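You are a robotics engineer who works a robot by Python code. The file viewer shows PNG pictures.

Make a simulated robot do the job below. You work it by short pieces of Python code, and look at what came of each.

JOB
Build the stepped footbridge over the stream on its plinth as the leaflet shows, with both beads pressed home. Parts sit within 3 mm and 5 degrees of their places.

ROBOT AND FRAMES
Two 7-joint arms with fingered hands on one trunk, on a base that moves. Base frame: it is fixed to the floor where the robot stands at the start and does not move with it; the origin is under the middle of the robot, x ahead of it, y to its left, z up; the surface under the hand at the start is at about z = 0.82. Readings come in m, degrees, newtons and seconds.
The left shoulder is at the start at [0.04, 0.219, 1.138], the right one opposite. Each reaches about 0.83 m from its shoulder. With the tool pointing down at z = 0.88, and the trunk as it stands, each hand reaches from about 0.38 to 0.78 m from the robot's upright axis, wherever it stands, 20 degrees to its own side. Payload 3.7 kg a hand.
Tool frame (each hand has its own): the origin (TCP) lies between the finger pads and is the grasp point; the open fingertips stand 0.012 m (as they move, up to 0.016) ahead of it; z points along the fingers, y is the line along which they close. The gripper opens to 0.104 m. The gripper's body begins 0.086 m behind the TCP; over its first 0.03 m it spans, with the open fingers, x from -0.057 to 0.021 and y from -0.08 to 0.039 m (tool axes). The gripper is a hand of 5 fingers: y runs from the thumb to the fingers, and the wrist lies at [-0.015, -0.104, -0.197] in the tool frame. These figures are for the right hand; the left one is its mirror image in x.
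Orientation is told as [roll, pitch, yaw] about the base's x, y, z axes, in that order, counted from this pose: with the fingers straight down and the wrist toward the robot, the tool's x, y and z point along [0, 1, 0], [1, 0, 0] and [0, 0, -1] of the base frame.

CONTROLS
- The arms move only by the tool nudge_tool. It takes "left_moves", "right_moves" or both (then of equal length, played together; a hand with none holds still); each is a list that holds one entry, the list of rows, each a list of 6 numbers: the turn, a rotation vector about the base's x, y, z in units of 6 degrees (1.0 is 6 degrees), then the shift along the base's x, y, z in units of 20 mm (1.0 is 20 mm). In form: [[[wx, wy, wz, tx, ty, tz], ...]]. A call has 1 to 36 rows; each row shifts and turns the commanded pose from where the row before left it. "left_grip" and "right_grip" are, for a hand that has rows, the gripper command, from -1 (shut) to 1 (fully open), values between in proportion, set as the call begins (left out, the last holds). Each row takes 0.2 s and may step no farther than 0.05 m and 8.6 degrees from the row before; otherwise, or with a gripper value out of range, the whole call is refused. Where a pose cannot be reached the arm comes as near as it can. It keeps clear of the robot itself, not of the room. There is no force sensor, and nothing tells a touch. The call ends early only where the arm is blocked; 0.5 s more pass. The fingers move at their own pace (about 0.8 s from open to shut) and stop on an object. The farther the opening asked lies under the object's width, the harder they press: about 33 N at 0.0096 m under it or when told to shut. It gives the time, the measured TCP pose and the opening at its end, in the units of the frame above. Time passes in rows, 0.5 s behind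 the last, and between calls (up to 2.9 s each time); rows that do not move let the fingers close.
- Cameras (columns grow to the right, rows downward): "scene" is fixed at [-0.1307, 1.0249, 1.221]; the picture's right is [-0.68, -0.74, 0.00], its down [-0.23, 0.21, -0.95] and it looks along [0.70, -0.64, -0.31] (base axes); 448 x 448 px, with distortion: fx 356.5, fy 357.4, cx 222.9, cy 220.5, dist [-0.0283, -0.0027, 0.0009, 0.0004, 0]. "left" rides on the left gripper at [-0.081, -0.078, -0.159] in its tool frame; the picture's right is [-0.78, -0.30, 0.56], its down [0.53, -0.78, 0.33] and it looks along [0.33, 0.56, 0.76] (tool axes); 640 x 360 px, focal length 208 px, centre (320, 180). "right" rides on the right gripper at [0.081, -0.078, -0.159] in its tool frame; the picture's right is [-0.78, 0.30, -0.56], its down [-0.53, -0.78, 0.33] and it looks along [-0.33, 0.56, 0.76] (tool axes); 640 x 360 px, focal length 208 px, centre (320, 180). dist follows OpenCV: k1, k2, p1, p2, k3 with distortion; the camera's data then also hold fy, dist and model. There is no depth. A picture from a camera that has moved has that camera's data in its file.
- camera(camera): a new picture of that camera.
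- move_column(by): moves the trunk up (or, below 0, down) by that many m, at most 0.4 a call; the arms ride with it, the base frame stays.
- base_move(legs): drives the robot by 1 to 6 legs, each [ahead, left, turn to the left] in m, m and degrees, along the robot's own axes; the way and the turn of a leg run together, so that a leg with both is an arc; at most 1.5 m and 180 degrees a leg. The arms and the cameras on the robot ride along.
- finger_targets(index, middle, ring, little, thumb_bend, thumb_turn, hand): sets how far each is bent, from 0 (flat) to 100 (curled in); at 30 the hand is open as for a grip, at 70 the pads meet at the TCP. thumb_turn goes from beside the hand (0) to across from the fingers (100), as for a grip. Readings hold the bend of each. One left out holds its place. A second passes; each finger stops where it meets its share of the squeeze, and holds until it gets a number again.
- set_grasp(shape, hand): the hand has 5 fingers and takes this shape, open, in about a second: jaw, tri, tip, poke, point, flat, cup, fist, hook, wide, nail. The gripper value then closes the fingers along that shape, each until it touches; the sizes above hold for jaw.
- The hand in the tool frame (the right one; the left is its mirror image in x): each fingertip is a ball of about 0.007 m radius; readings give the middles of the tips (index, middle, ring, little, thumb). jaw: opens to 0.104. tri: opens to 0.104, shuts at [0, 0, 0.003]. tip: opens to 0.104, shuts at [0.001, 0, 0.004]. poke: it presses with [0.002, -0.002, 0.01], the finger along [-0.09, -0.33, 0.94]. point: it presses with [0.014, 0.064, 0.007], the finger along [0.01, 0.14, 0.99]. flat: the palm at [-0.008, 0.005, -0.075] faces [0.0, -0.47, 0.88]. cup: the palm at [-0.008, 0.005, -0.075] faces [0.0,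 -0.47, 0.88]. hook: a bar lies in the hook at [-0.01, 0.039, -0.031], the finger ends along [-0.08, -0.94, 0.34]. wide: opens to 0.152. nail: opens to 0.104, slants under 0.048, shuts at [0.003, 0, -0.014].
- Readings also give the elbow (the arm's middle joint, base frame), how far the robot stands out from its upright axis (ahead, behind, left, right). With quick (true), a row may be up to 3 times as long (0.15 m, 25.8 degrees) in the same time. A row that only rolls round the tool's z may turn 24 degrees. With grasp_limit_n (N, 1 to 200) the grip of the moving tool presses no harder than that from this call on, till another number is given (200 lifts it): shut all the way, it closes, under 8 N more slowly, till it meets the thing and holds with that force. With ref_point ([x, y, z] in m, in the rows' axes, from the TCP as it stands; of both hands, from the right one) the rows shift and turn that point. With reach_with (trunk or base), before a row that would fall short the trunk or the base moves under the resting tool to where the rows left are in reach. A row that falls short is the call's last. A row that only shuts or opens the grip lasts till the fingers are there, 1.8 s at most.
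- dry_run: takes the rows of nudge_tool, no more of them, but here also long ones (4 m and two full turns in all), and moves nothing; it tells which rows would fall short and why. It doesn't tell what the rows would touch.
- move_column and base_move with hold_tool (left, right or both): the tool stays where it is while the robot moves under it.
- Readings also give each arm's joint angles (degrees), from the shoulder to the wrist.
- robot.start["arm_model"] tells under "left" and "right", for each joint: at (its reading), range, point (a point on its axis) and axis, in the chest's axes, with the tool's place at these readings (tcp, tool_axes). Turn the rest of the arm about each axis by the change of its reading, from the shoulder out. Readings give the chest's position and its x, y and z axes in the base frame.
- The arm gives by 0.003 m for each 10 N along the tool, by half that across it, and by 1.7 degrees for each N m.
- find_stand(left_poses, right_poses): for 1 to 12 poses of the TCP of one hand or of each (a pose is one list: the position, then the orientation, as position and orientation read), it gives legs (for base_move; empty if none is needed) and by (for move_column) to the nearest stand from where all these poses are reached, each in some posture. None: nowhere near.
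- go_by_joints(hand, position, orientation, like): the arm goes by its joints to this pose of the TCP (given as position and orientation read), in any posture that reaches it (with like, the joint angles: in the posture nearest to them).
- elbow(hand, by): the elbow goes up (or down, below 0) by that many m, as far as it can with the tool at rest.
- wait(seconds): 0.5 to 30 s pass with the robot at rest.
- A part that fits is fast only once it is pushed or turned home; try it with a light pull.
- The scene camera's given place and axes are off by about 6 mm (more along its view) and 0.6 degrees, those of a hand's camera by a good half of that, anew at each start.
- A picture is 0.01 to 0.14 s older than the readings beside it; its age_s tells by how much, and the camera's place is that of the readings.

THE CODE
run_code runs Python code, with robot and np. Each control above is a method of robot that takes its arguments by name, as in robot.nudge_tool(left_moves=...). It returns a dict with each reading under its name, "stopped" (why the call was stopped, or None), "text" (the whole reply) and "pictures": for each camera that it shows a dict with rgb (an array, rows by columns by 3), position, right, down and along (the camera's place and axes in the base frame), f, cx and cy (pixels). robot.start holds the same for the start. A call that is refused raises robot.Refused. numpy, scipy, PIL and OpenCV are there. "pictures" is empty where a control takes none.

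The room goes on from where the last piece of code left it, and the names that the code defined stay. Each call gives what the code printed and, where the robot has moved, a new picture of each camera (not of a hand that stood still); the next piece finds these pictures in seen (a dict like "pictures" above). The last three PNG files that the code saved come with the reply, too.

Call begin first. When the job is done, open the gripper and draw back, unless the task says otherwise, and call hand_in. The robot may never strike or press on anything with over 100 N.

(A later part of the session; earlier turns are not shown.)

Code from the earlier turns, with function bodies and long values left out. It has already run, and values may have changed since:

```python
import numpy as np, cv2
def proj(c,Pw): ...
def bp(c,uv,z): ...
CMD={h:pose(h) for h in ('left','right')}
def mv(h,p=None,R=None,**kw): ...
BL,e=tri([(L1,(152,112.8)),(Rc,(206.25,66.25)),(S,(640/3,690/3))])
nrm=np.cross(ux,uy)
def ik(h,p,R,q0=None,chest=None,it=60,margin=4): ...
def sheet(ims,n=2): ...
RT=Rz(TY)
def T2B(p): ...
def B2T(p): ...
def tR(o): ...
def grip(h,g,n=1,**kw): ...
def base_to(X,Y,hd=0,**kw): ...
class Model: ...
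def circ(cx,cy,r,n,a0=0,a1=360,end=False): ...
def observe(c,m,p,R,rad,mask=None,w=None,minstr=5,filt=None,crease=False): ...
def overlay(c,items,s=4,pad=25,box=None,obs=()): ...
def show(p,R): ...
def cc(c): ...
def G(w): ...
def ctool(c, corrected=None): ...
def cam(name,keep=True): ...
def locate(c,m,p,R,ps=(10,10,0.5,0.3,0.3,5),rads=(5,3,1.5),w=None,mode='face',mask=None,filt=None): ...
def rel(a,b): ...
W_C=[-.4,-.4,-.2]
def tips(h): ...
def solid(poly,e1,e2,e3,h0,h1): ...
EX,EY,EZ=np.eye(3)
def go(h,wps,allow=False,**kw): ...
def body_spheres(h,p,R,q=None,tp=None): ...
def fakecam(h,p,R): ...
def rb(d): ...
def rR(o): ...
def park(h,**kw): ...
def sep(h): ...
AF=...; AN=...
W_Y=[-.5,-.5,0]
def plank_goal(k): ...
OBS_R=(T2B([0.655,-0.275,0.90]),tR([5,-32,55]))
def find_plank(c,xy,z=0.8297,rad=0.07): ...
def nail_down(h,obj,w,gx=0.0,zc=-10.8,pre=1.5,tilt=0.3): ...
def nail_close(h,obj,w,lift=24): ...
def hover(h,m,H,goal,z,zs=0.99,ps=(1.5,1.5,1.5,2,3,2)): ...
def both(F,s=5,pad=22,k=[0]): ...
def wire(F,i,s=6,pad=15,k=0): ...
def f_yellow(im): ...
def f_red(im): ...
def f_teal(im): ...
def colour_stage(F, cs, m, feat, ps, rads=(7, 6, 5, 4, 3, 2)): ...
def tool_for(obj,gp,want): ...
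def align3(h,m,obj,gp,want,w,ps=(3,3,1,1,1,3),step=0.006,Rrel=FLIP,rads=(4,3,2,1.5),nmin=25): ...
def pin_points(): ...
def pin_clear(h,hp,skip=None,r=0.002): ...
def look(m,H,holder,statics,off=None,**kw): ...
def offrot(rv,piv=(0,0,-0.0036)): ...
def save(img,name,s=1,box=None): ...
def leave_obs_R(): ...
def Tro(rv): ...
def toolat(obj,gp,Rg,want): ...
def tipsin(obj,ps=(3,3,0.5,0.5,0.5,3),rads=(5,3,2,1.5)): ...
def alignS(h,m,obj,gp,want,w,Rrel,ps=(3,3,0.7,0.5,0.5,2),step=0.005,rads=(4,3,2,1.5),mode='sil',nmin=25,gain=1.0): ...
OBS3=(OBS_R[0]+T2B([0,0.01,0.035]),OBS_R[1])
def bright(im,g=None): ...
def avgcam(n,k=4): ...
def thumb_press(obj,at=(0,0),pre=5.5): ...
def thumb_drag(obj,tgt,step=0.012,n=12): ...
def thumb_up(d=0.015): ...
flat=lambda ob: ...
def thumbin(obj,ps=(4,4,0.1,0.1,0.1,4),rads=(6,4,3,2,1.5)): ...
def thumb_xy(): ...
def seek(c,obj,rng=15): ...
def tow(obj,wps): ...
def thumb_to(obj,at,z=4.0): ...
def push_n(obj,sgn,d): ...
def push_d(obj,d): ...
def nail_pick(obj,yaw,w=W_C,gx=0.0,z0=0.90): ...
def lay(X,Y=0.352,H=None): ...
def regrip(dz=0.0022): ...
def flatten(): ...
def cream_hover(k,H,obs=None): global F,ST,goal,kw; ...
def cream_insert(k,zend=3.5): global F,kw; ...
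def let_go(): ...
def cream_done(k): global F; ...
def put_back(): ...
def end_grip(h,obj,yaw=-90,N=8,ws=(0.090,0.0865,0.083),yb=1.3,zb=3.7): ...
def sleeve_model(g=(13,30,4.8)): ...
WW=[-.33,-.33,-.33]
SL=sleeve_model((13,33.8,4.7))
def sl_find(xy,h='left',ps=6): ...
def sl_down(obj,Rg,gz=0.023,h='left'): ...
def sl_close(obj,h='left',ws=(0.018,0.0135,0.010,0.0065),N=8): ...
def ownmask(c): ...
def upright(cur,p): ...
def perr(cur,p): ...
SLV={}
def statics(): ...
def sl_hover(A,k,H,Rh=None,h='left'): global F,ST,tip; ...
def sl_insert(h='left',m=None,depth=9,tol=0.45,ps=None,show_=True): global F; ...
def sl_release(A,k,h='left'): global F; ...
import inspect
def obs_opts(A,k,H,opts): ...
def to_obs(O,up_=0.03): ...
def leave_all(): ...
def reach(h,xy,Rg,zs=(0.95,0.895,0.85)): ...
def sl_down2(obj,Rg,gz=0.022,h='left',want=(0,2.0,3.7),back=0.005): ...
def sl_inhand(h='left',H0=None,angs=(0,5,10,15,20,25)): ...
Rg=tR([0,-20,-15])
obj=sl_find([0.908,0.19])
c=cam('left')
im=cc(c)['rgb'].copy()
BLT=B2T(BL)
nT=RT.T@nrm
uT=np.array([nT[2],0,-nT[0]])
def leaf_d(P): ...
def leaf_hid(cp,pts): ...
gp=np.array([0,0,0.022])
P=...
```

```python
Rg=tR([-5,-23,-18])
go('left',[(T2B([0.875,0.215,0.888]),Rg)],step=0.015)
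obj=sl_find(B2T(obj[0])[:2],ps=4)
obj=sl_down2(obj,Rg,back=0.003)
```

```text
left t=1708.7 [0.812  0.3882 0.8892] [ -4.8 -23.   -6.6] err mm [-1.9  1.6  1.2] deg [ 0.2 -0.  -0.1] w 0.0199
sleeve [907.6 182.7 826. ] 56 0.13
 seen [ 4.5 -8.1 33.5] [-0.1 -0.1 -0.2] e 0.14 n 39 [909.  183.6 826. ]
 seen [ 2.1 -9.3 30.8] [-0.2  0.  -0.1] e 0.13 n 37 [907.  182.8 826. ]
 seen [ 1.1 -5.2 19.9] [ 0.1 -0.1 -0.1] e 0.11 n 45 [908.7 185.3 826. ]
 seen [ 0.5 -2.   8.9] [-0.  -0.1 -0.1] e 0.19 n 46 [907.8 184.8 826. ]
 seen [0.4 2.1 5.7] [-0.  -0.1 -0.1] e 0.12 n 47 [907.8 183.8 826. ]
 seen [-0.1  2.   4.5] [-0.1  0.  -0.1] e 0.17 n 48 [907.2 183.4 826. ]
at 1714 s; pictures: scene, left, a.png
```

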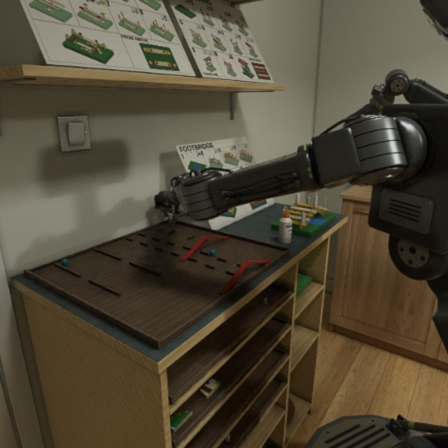

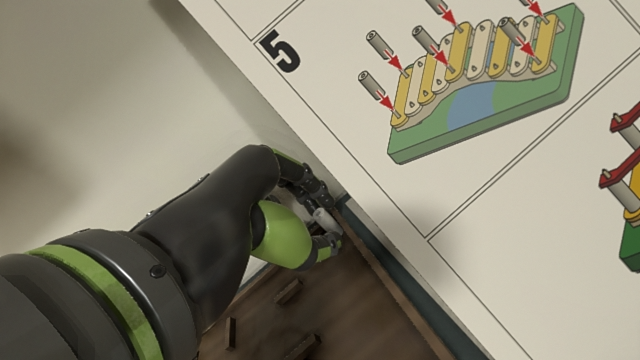

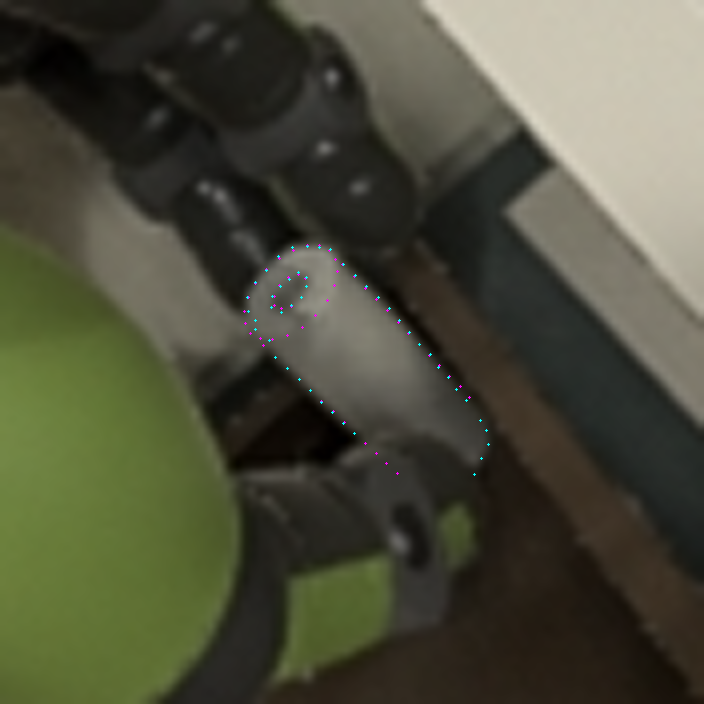

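```python
c=cam('left'); H0=rel(ctool(c),obj); print(np.round(H0[1][:,2],3))
for w_ in (0.0165,0.0135,0.010,0.0065):
    grip('left',G(w_),n=2,grasp_limit_n=8); print(w_,round(sep('left'),1),tips('left'))
mv('left',CMD['left'][0]+[0,0,0.016]-RT[:,0]*0.002+RT[:,1]*0.002,step=0.005,quiet=True)
HL=sl_inhand('left',H0,angs=(-25,-20,-15,-10,-5,0,5)); print(sep('left'))
```

```text
[-0.08   0.39  -0.917]
0.0165 22.4 [[-8.3, 12.2, 2.7], [8.7, 12.5, 3.0], [0.4, -10.1, 1.4]]
0.0135 28.4 [[-9.8, 14.5, 3.8], [9.8, 14.3, 4.5], [0.1, -14.0, 2.8]]
0.01 20.5 [[-7.9, 11.9, 2.4], [8.3, 10.8, 3.2], [0.8, -9.1, 1.0]]
0.0065 19.0 [[-8.8, 10.5, 2.4], [8.3, 10.8, 3.2], [0.3, -8.4, 1.8]]
H [ 2.1  0.9 26.1] axis in tool [-0.109  0.159 -0.981] 44 0.09 (array([913.4, 183.3, 841.9]), array([ -3.4, -13.5,   2.7]))
19.25
at 1719 s; pictures: scene, left, a.png
```

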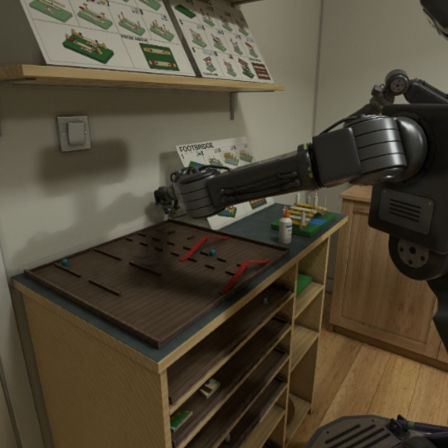

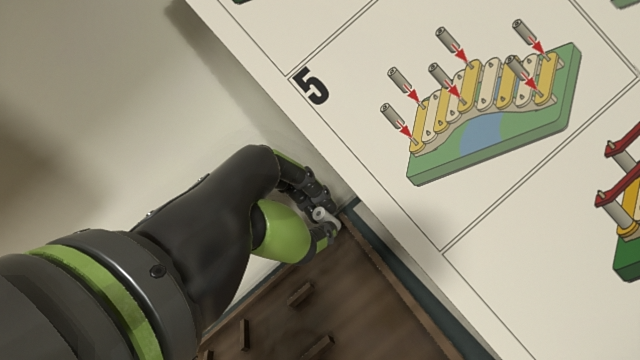

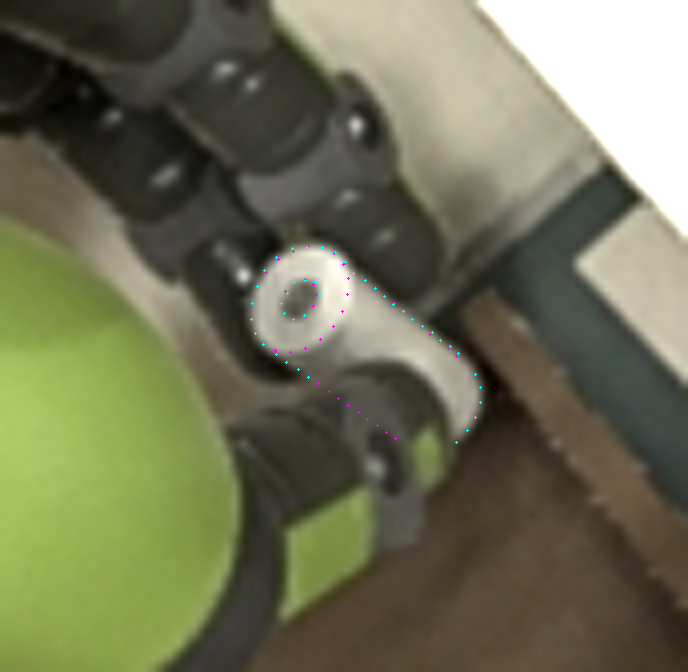

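```python
go('left',[(T2B([0.875,0.215,0.89]),Rg),(T2B([0.79,0.27,0.91]),tR([0,-20,-15])),(T2B([0.68,0.27,0.95]),tR([0,-10,-10])),(rb([0.50,0.22,1.0]),rR([0,0,20]))],step=0.02)
base_to(0.02,0.15,-28); park('left'); base_to(0.0,0.05,0); base_to(0,-0.15,0)
H2=sl_inhand('left',HL,angs=(-10,-5,0,5)); print(sep('left'))
tp,hps=obs_opts(AN,-4,H2,[OBS3,OBS_R])
print([pin_clear('left',hp) for hp in hps])
```

```text
left t=1724.1 [0.5911 0.3012 1.0001] [0.2 0.  3.7] err mm [0.1 1.1 0.1] deg [0.2 0.  0.2] w 0.0095
base (array([0.0179, 0.1506]), -28.299999999999997) t 1725.8 [0.56, 0.356, 0.514, 0.545]
left t=1727.6 [0.5453 0.1935 1.0584] [ -0.4  -0.  -16.4] err mm [ 2.5  0.3 -1.6] deg [-0.4  0.1  0.3] w 0.0095
base (array([0.0011, 0.0505]), 0.5) t 1730.8 [0.569, 0.352, 0.514, 0.546]
base (array([ 0.0019, -0.1484]), 0.7000000000000011) t 1733.0 [0.568, 0.352, 0.513, 0.547]
H [ 1.5  2.2 26.1] axis in tool [-0.071  0.084 -0.994] 40 0.12 (array([ 523.8,   56.2, 1032.3]), array([ 5.7,  2.9, 21.4]))
18.3
[ 60.  33. -50.  65. 110. -47. -52.] 0.0 cam [ 0.512 -0.353  1.034] bridge 0.053 gap 0.106 uv [[88.0, 155.0], [91.0, 143.0], [82.0, 186.0]] hid [False False False]
[ 57.  32. -50.  61. 113. -47. -59.] 0.0001 cam [ 0.512 -0.363  0.999] bridge 0.06 gap 0.125 uv [[99.0, 103.0], [102.0, 90.0], [92.0, 141.0]] hid [False False False]
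[(np.float64(20.1), array([ 2.,  2., 30.])), (np.float64(31.3), array([ 3.,  1., 42.])), (np.float64(9.9), array([ 1.,  3., 18.]))]
at 1733 s; pictures: scene, right, left, a.png
```

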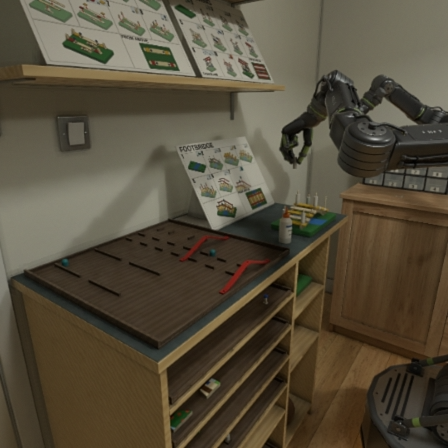

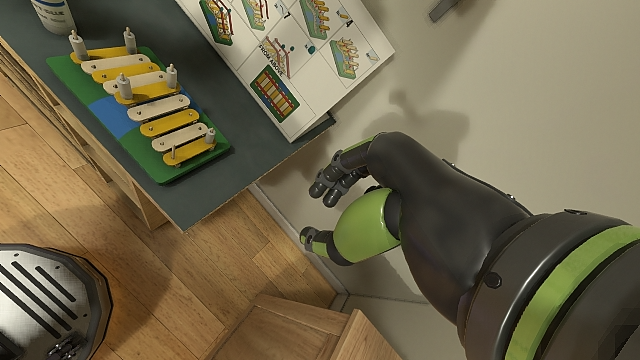

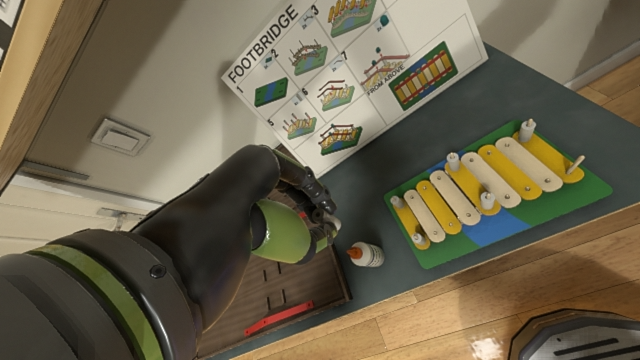

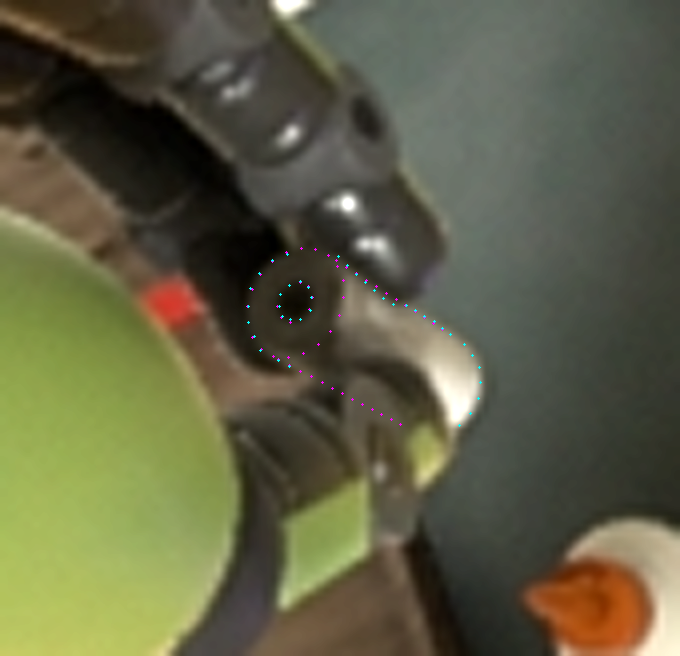

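```python
to_obs(OBS3)
sl_hover(AN,-4,H2)
```

```text
right t=1736.3 [ 0.6958 -0.1254  0.9346] [  4.9 -32.   66.5] err mm [ 0.9  2.5 -0.4] deg [-0.  -0.1 -0.2] w 0.026
 hand shift [-0.1 -0.1 -0.3] [-0.2  0.2  0. ] e 0.20 [38, 27]
 hand shift [-0. -0. -0.] [ 0.  -0.1 -0. ] e 0.21 [37, 27]
(array([ 1.63,  0.34, 13.25]), array([ 0.1, -0.2])) 18.3
at 1741 s; pictures: scene, right, left, a.png
```

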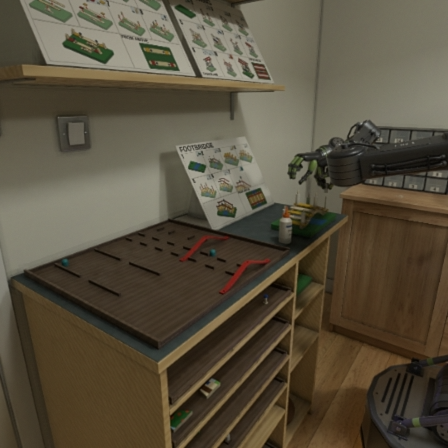

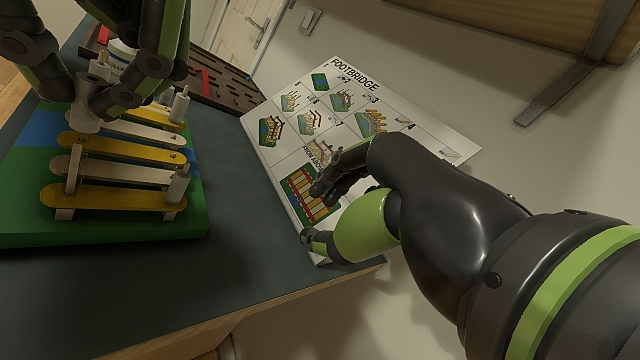

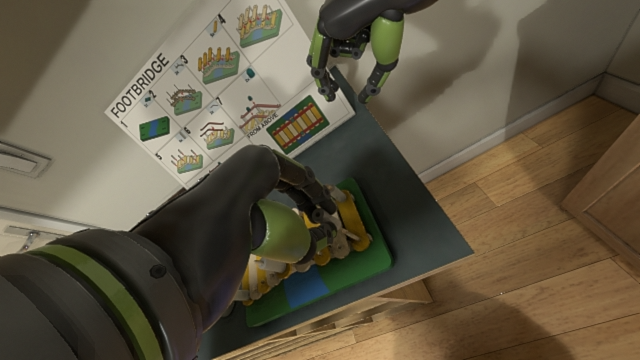

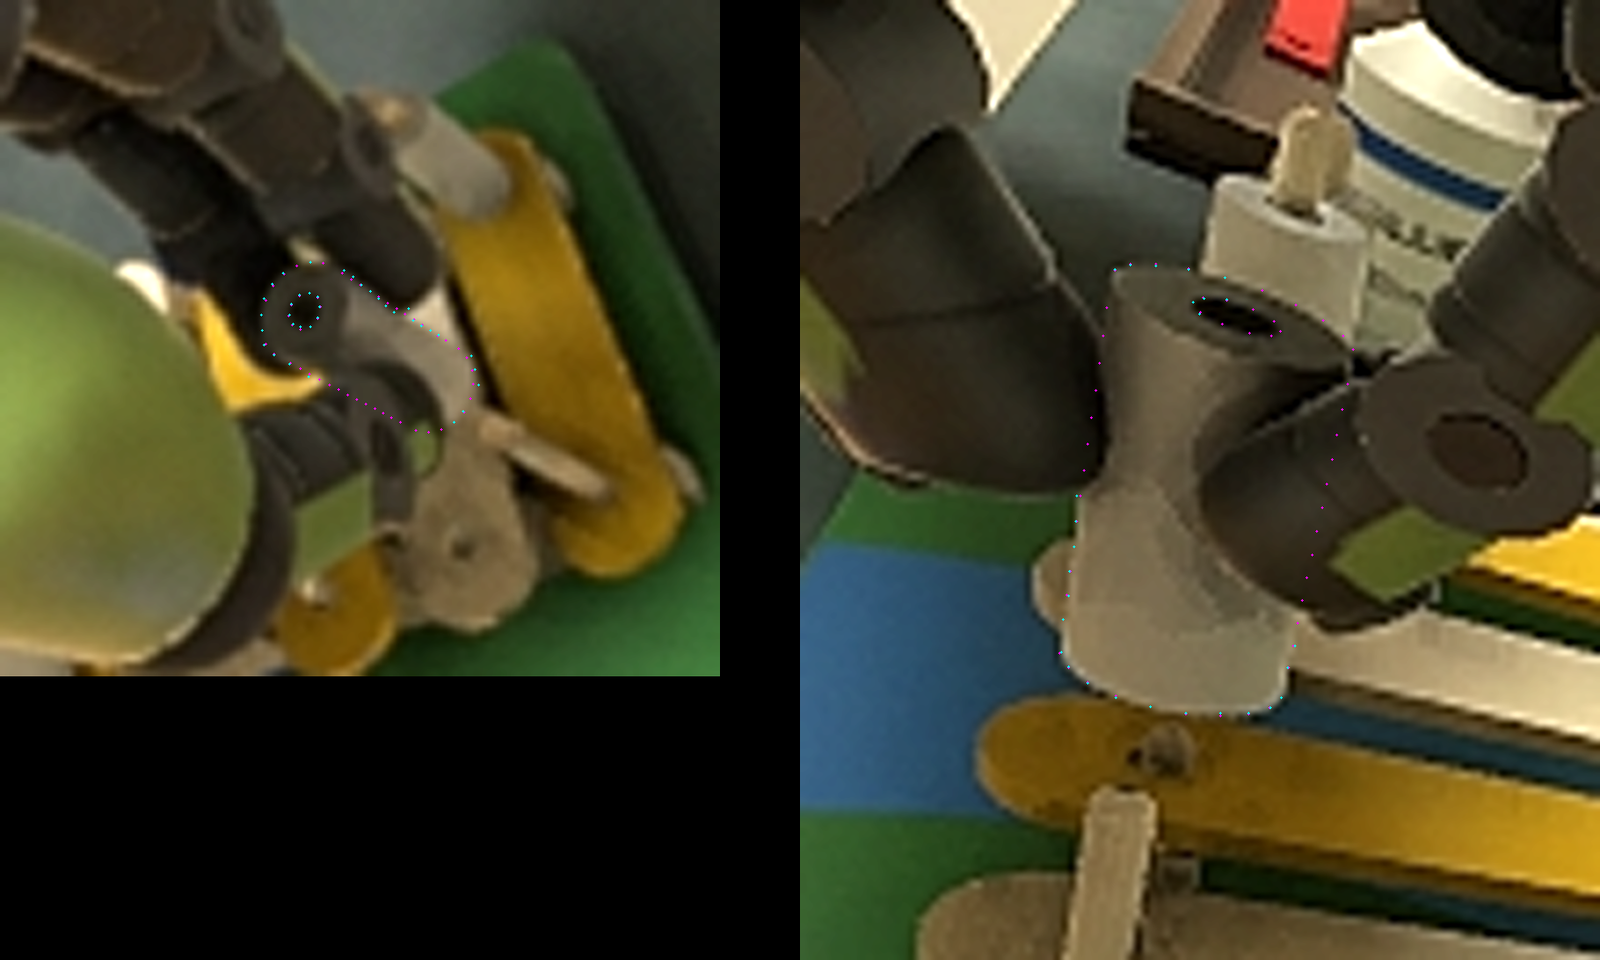

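```python
ok=sl_insert(); print(ok)
```

```text
[-0.18 -0.53  6.53] [1.4 1.7] (array([-1.3, -0.8, -0.2]), array([ 1.5, -2. , -0.3])) 35 30
   [-0.57 -0.38  1.48] [0.6 0.8] (array([-0.1, -0. ,  0. ]), array([ 0.2, -0.1, -0. ])) 35 32
   [ 0.01 -0.6   1.41] [-0.1  0.5] (array([-0.,  0.,  0.]), array([-0.5,  0.2,  0. ])) 33 29
   [0.55 0.32 1.47] [-0.8 -0.1] (array([-0.3, -0. ,  0.1]), array([-0.6, -0.3, -0. ])) 33 31
   [0.04 0.68 2.15] [-0.8 -1.2] (array([ 0.9,  0.5, -0.2]), array([-0.4,  1.6,  0.2])) 37 33
   [0.04 0.27 1.97] [ 0.2 -1.1] (array([-0. , -0.2,  0.2]), array([ 0.6,  0.1, -0. ])) 34 32
  down [ 0.62 -0.14  1.54] [-0.3 -0.5] slip [-0.1  0.2 -0.1] lag 1.1
  down [ 0.11 -0.87 -0.98] [-0.8 -0.5] slip [-0.2  0.3  0.1] lag 0.1
  down [-0.19  0.23 -2.26] [ 0.1 -0.9] slip [ 0.1 -0.5  0.1] lag 0.3
  down [-0.23  0.61 -3.64] [ 1.1 -0.4] slip [-0.2 -0.4 -0.1] lag 0.4
  down [-0.51 -0.32 -5.56] [ 0.7 -0.3] slip [-0.4 -0.3  0. ] lag 0.0
  down [-0.1  -0.34 -5.88] [0.9 0.1] slip [-0.5 -0.4 -0.1] lag 1.2
  down [-0.48 -0.6  -7.8 ] [ 0.4 -0.6] slip [-0.5 -0.3 -0.4] lag 0.8
  down [-0.   -0.52 -9.57] [ 1.3 -1.1] slip [-0.3 -0.6 -0.4] lag 0.5
True
at 1749 s; pictures: scene, left, a.png
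```

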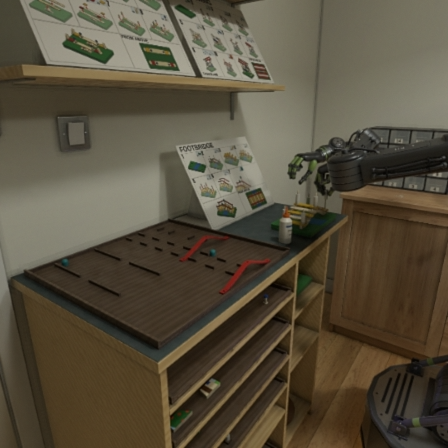

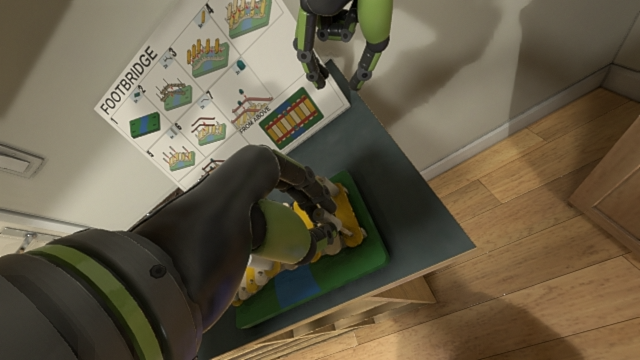

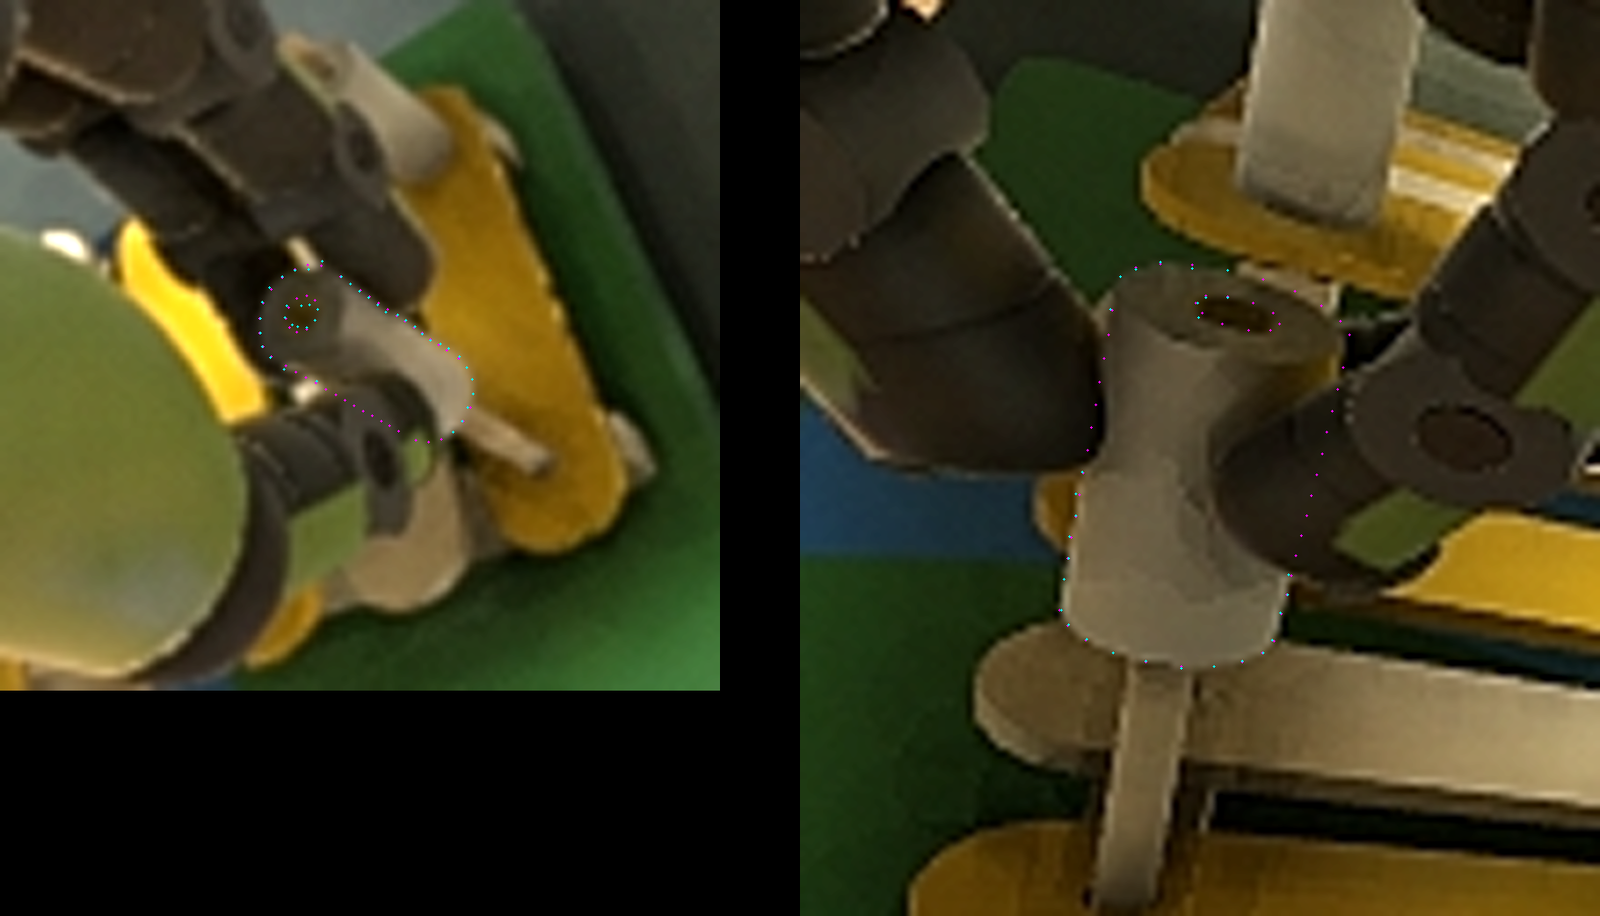

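```python
sl_release(AN,-4); print(SLV.keys())
mv('left',CMD['left'][0]+[0,0,0.05],quiet=True)
leave_all()
base_to(0.02,0.17,0)
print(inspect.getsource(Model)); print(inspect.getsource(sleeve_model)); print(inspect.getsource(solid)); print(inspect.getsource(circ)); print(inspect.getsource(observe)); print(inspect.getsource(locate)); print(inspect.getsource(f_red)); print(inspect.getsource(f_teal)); print(W_Y,W_C,WW)
```

```text
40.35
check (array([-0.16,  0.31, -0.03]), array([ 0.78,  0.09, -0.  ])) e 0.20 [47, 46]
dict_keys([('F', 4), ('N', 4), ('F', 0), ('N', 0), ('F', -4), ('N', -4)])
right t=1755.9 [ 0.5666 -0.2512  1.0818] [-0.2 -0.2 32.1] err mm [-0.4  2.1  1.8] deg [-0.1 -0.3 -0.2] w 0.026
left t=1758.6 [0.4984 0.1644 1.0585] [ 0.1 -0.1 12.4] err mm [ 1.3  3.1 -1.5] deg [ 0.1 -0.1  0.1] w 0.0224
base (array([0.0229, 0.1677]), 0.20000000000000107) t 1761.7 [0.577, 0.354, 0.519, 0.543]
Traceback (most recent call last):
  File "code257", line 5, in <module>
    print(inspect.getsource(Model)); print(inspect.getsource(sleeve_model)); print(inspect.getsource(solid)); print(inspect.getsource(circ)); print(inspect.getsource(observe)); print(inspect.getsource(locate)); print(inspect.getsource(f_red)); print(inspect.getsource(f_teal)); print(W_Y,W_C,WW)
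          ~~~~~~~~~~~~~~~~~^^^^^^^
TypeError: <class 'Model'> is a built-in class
at 1762 s; pictures: scene, right, left, b.png
```

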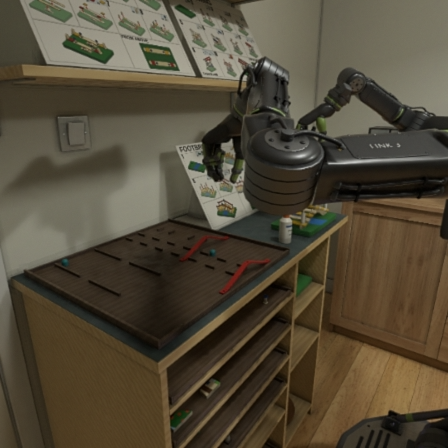

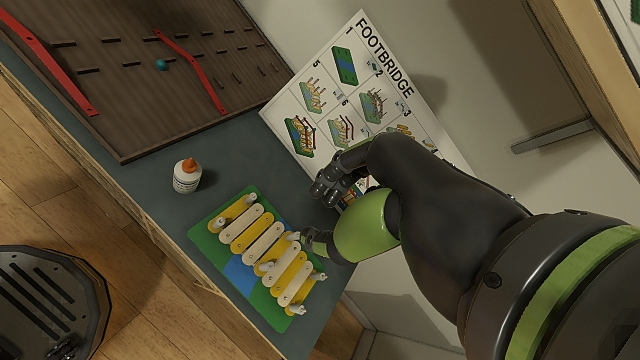

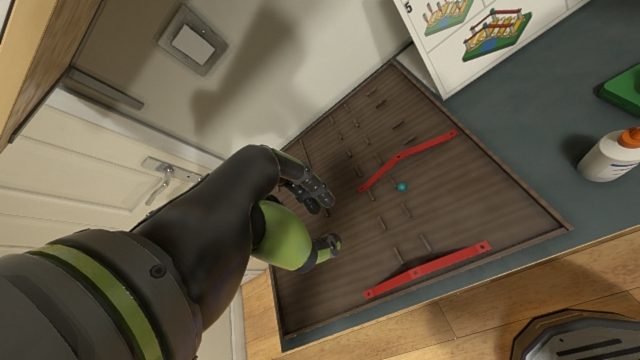

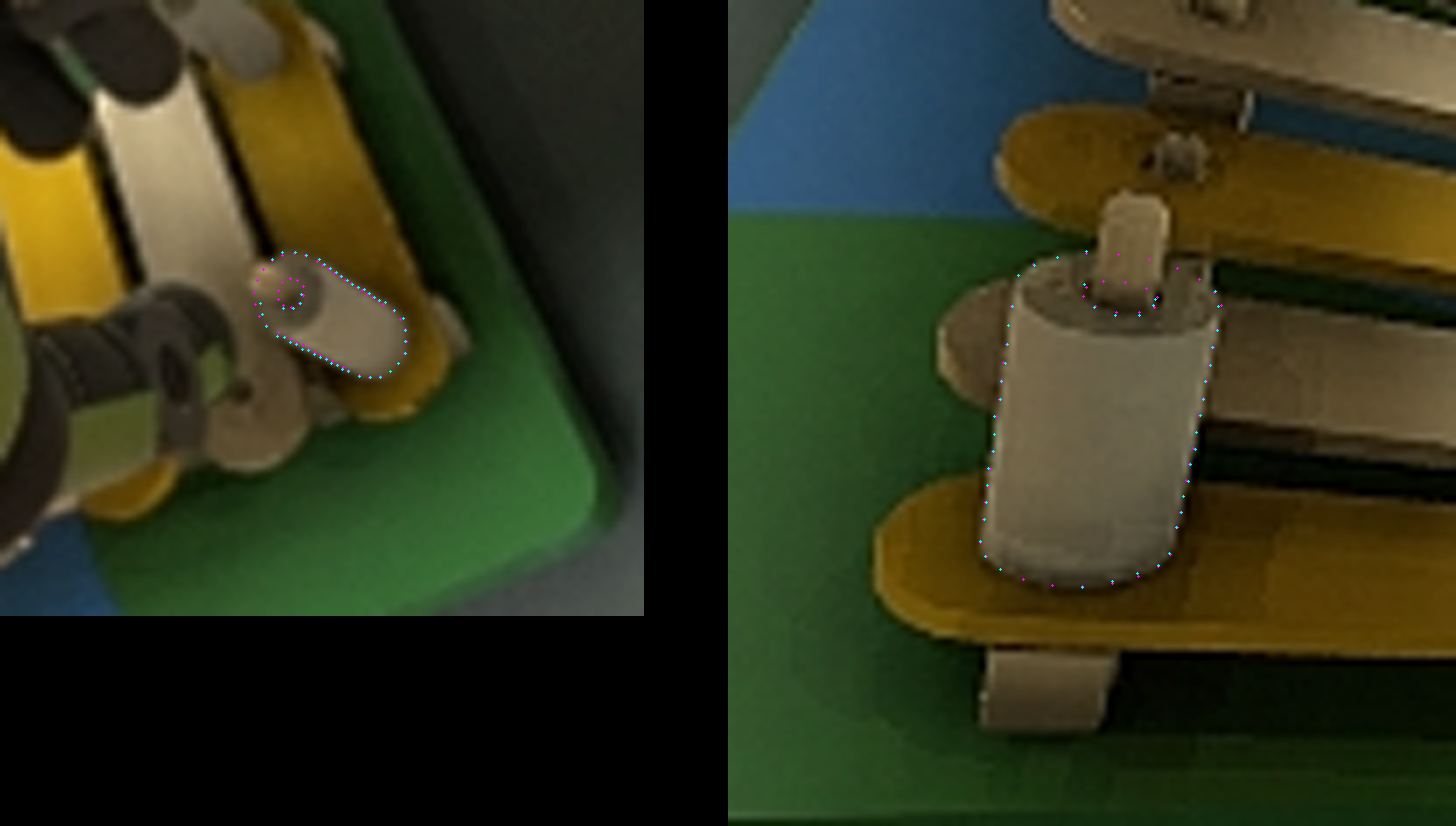

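```python
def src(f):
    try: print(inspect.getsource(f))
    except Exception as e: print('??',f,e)
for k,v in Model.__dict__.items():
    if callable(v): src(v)
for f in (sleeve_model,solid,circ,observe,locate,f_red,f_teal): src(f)
print(W_Y,W_C,WW)
```

```text
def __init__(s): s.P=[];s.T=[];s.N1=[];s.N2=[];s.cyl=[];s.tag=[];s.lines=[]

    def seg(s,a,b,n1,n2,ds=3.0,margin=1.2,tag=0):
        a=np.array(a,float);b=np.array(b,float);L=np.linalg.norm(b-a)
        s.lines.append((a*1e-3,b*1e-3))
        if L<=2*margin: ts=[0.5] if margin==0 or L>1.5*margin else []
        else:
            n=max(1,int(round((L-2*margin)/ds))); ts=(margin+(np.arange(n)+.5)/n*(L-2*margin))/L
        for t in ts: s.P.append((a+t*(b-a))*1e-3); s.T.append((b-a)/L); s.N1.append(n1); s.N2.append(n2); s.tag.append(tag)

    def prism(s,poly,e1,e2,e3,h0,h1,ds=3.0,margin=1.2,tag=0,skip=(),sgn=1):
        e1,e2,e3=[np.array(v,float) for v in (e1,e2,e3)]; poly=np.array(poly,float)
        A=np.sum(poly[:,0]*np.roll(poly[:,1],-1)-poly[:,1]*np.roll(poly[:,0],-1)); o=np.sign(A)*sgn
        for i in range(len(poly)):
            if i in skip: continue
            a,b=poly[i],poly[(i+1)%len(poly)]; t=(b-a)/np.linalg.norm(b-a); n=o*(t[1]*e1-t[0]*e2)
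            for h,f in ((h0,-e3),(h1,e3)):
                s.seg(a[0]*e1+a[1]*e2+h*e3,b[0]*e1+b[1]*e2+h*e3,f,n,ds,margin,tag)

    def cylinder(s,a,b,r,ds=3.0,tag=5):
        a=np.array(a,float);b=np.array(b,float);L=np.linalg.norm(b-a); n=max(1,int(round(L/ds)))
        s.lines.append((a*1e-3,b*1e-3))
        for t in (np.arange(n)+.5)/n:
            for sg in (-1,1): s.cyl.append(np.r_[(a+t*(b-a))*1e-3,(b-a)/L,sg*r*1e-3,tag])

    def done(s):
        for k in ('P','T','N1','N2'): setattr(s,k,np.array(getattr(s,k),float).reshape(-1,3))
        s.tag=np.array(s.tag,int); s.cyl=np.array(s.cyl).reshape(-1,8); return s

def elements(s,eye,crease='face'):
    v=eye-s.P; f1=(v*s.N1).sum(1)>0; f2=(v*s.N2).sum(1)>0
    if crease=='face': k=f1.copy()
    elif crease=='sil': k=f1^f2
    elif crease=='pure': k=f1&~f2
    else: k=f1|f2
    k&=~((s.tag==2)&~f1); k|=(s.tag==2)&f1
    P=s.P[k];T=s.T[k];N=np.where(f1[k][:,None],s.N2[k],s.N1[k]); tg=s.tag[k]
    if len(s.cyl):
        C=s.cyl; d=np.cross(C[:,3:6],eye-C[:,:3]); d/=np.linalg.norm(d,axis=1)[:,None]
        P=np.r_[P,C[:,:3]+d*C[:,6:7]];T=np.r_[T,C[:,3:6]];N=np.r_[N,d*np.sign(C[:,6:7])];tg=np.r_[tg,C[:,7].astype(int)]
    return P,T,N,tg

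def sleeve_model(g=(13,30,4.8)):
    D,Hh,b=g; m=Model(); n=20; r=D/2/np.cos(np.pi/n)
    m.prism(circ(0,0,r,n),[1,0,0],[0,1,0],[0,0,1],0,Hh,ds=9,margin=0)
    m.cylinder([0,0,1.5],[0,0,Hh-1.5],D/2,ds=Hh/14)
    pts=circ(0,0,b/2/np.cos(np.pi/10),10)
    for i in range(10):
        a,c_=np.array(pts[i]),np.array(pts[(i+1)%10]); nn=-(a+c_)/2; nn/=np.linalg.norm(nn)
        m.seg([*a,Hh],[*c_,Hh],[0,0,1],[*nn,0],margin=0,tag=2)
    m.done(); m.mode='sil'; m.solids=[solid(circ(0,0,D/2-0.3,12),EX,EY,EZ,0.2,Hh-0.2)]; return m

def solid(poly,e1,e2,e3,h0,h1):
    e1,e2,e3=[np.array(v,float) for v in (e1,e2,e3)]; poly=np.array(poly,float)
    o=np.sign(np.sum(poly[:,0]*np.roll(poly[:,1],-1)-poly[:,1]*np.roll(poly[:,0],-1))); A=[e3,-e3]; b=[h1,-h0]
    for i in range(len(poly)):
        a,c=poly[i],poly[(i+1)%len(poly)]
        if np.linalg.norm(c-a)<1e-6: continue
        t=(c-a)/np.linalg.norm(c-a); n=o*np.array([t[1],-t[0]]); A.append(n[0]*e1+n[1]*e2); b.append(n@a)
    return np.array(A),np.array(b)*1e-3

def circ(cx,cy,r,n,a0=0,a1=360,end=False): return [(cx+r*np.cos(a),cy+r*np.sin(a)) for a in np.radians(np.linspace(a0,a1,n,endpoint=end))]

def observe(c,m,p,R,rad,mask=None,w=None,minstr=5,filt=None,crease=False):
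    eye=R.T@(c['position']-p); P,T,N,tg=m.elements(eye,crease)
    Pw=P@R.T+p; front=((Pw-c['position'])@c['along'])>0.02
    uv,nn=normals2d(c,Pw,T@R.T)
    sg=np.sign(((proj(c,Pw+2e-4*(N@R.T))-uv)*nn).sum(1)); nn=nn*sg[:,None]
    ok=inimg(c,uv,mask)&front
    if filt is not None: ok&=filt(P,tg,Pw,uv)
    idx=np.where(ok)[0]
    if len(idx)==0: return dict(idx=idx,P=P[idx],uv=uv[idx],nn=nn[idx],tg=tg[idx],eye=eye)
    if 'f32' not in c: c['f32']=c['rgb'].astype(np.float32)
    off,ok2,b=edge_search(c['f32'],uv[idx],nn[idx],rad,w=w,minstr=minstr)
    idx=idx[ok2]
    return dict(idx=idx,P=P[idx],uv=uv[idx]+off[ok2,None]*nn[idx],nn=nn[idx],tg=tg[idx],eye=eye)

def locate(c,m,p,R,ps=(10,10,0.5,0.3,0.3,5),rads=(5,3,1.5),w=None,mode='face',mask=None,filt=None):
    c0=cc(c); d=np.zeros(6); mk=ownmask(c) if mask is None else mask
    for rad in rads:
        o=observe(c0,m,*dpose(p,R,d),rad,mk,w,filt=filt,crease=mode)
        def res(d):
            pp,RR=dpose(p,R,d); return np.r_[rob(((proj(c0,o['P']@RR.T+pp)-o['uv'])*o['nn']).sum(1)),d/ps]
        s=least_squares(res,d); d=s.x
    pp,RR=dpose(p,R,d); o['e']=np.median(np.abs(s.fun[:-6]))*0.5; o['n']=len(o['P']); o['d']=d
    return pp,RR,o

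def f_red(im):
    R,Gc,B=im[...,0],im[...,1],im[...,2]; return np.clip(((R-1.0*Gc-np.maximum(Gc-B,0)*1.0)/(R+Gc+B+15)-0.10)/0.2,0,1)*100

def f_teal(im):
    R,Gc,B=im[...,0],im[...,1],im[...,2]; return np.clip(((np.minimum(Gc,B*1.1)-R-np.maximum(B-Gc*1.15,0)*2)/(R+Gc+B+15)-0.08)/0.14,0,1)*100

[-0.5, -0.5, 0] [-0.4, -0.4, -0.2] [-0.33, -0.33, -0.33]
at 1762 s; pictures: none, as the robot has not moved
```

```python
V=[]
go('left',[(T2B([0.54,0.50,0.93]),tR([0,0,0]))],step=0.03); V.append(avgcam('left'))
go('left',[(T2B([0.50,0.48,0.92]),tR([0,-30,0]))],step=0.03); V.append(avgcam('left'))
park('left')
go('right',[(T2B([0.50,0.10,1.04]),tR([0,0,10])),(T2B([0.53,0.24,1.0]),tR([0,-10,10])),(T2B([0.53,0.24,0.94]),tR([0,-10,10]))],step=0.03); V.append(avgcam('right'))
save(sheet([V[0]['rgb'],V[1]['rgb']]),'a.png')
save(cv2.resize(V[2]['rgb'],None,fx=2.5,fy=2.5,interpolation=cv2.INTER_CUBIC),'b.png')
```

```text
left t=1763.4 [0.4272 0.6001 0.9279] [-0.1  0.  11.5] err mm [-1.2  1.7 -2.1] deg [-0.1 -0.  -0.1] w 0.0224
left t=1764.6 [0.3913 0.572  0.9202] [ -0.1 -30.2  11.8] err mm [-2.   1.3  0.2] deg [-0.  -0.2  0.1] w 0.0224
left t=1767.0 [0.4559 0.4711 1.0591] [ 0.2 -0.2 11.7] err mm [-0.9 -0.  -0.9] deg [ 0.2 -0.2 -0.1] w 0.0224
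right t=1770.5 [0.4713 0.3418 0.9399] [-0.1 -9.9 21.5] err mm [ 0.4  0.1 -0.1] deg [-0.1  0.1 -0.1] w 0.026
at 1771 s; pictures: scene, right, left, a.png, b.png
```

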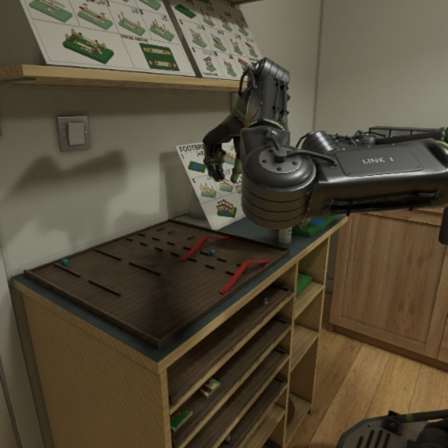

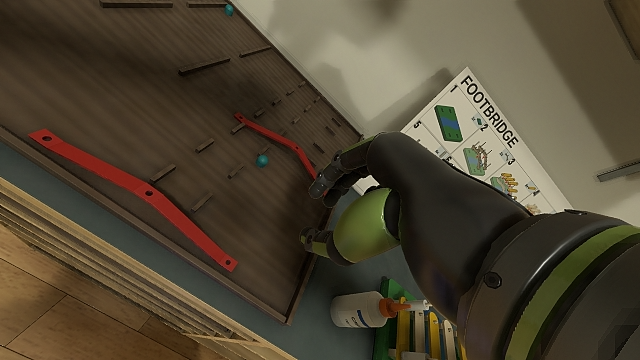

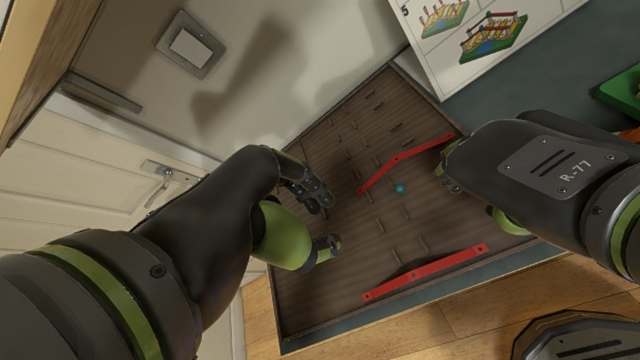

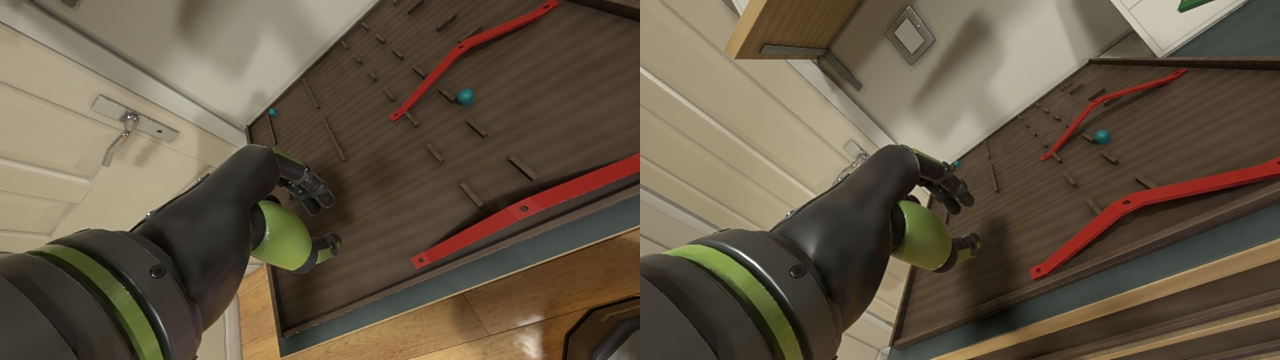

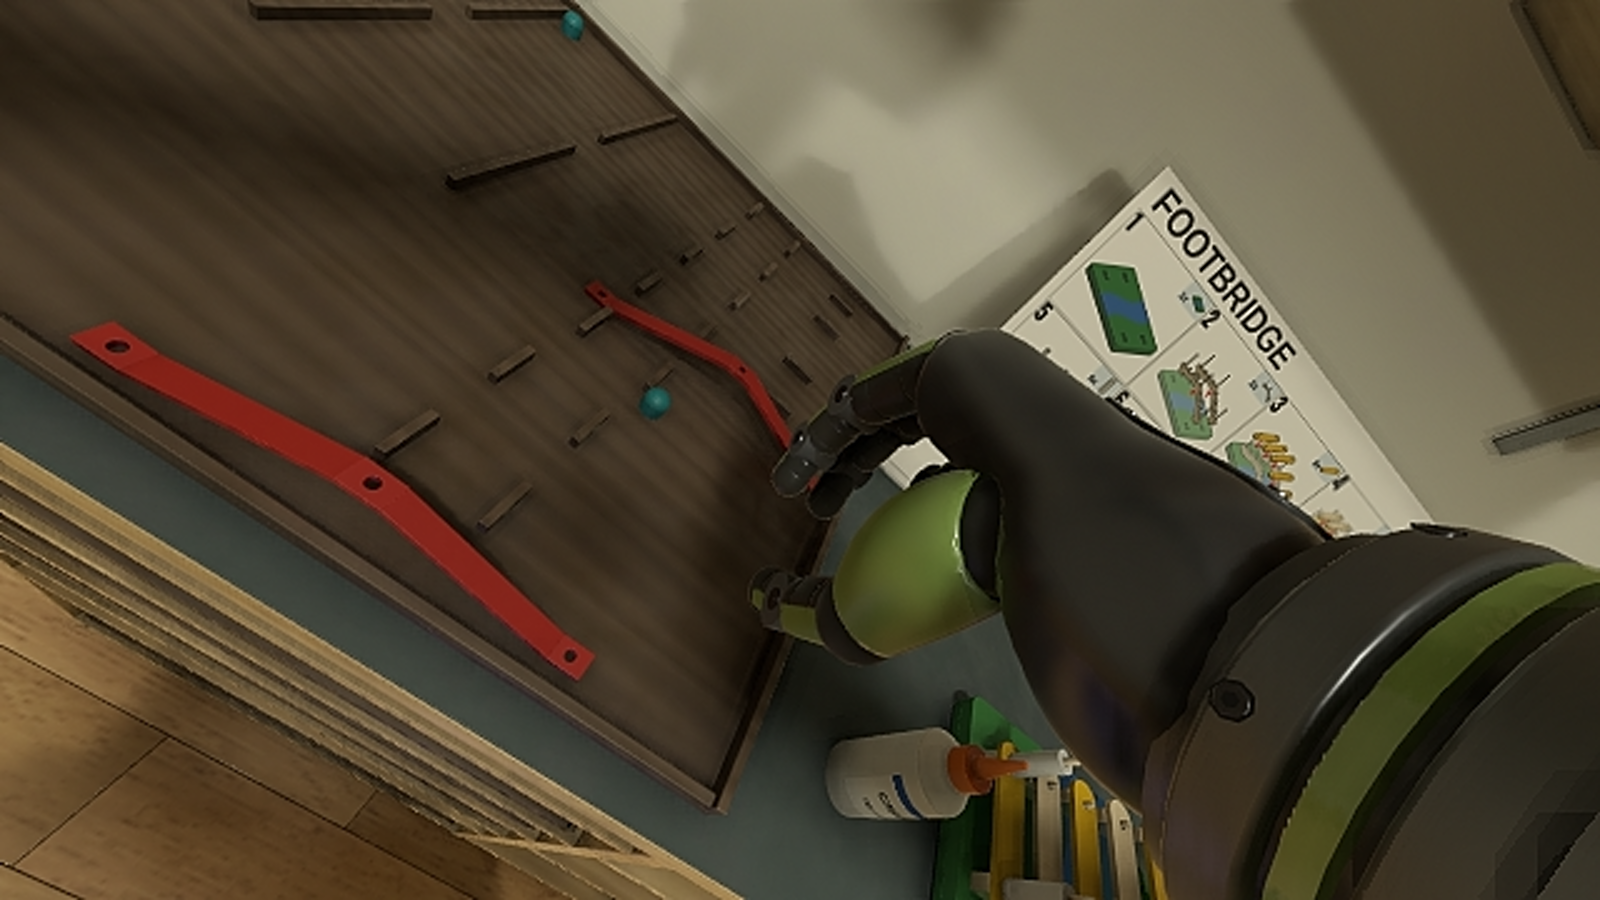

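```python
def rail_model(g=(105,6,3,8,88,32,5.0),ds=5):
    L,w,t,a,e,h,hd=g; m=Model()
    xs=[-L,-e,-a,a,e,L]; zs=[-h,-h,0,0,-h,-h]
    top=[(x,z+t) for x,z in zip(xs,zs)]; bot=list(zip(xs,zs))
    poly=top+bot[::-1]
    # side faces are +-y ; edges along the profile
    A=np.array(poly); o=np.sign(np.sum(A[:,0]*np.roll(A[:,1],-1)-A[:,1]*np.roll(A[:,0],-1)))
    for i in range(len(poly)):
        p0,p1=A[i],A[(i+1)%len(A)]; tt=(p1-p0)/np.linalg.norm(p1-p0); n=o*np.array([tt[1],0,-tt[0]])
        for s in (-1,1): m.seg([p0[0],s*w,p0[1]],[p1[0],s*w,p1[1]],n,[0,s,0],ds=ds if abs(p1[0]-p0[0])>25 else 3,margin=1.0)
    for s in (-1,1):
        m.seg([s*L,-w,-h+t],[s*L,w,-h+t],[0,0,1],[s,0,0],ds=2,margin=1); m.seg([s*L,-w,-h],[s*L,w,-h],[0,0,-1],[s,0,0],ds=2,margin=1)
    for x,z in ((-96,-h),(0,0),(96,-h)):
        pts=circ(x,0,hd/2/np.cos(np.pi/10),10)
        for i in range(10):
            a_,c_=np.array(pts[i]),np.array(pts[(i+1)%10]); nn=-((a_+c_)/2-[x,0]); nn/=np.linalg.norm(nn)
            m.seg([*a_,z+t],[*c_,z+t],[0,0,1],[*nn,0],margin=0,tag=2)
    m.done(); m.mode='sil'
    m.solids=[solid([(xs[i],zs[i]+0.2),(xs[i+1],zs[i+1]+0.2),(xs[i+1],zs[i+1]+t-0.2),(xs[i],zs[i]+t-0.2)],EX,EZ,EY,-w+0.3,w-0.3) for i in range(5)]
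    m.g=g; return m
cR=cc(V[2])
pL=bp(cR,np.array([117,345])/2.5-0.3,0.829); pR_=bp(cR,np.array([570,656])/2.5-0.3,0.829)
print(B2T(pL),B2T(pR_),np.linalg.norm(pL-pR_))
ex=(pL-pR_)/np.linalg.norm(pL-pR_); R0=np.c_[ex,np.cross(EZ,ex),EZ]; p0=(pL+pR_)/2; p0[2]=0.858
RL=rail_model(); W_R=[-0.8,0.3,0.3]
ims=[]
for c in V:
    p1,R1,o=locate(c,RL,p0,R0,ps=(4,4,1,0.3,0.3,2),w=W_R,mode='sil',rads=(5,3,2,1.5)); print(show(p1,R1),o['n'],o['e']); ims.append(overlay(cc(c),[(RL,p1,R1)],5,obs=[o],pad=10))
save(ims[0],'a.png'); save(ims[1],'b.png'); save(ims[2],'c.png')
```

```text
[0.4894 0.4552 0.829 ] [0.4894 0.2624 0.829 ] 0.19277923476261338
Traceback (most recent call last):
  File "code30", line 51, in locate
    c0=cc(c); d=np.zeros(6); mk=ownmask(c) if mask is None else mask
  File "code29", line 3, in cc
    def cc(c): return adj2(c,MT[c['name']])
                      ~~~~^^^^^^^^^^^^^^^^^
  File "code28", line 4, in adj2
    d=adj(c,m[:6])
  File "code15", line 9, in adj
    R=cR(c); U,_,Vt=np.linalg.svd(R); R=U@Vt
TypeError: 'dict' object is not callable
at 1771 s; pictures: none, as the robot has not moved
```

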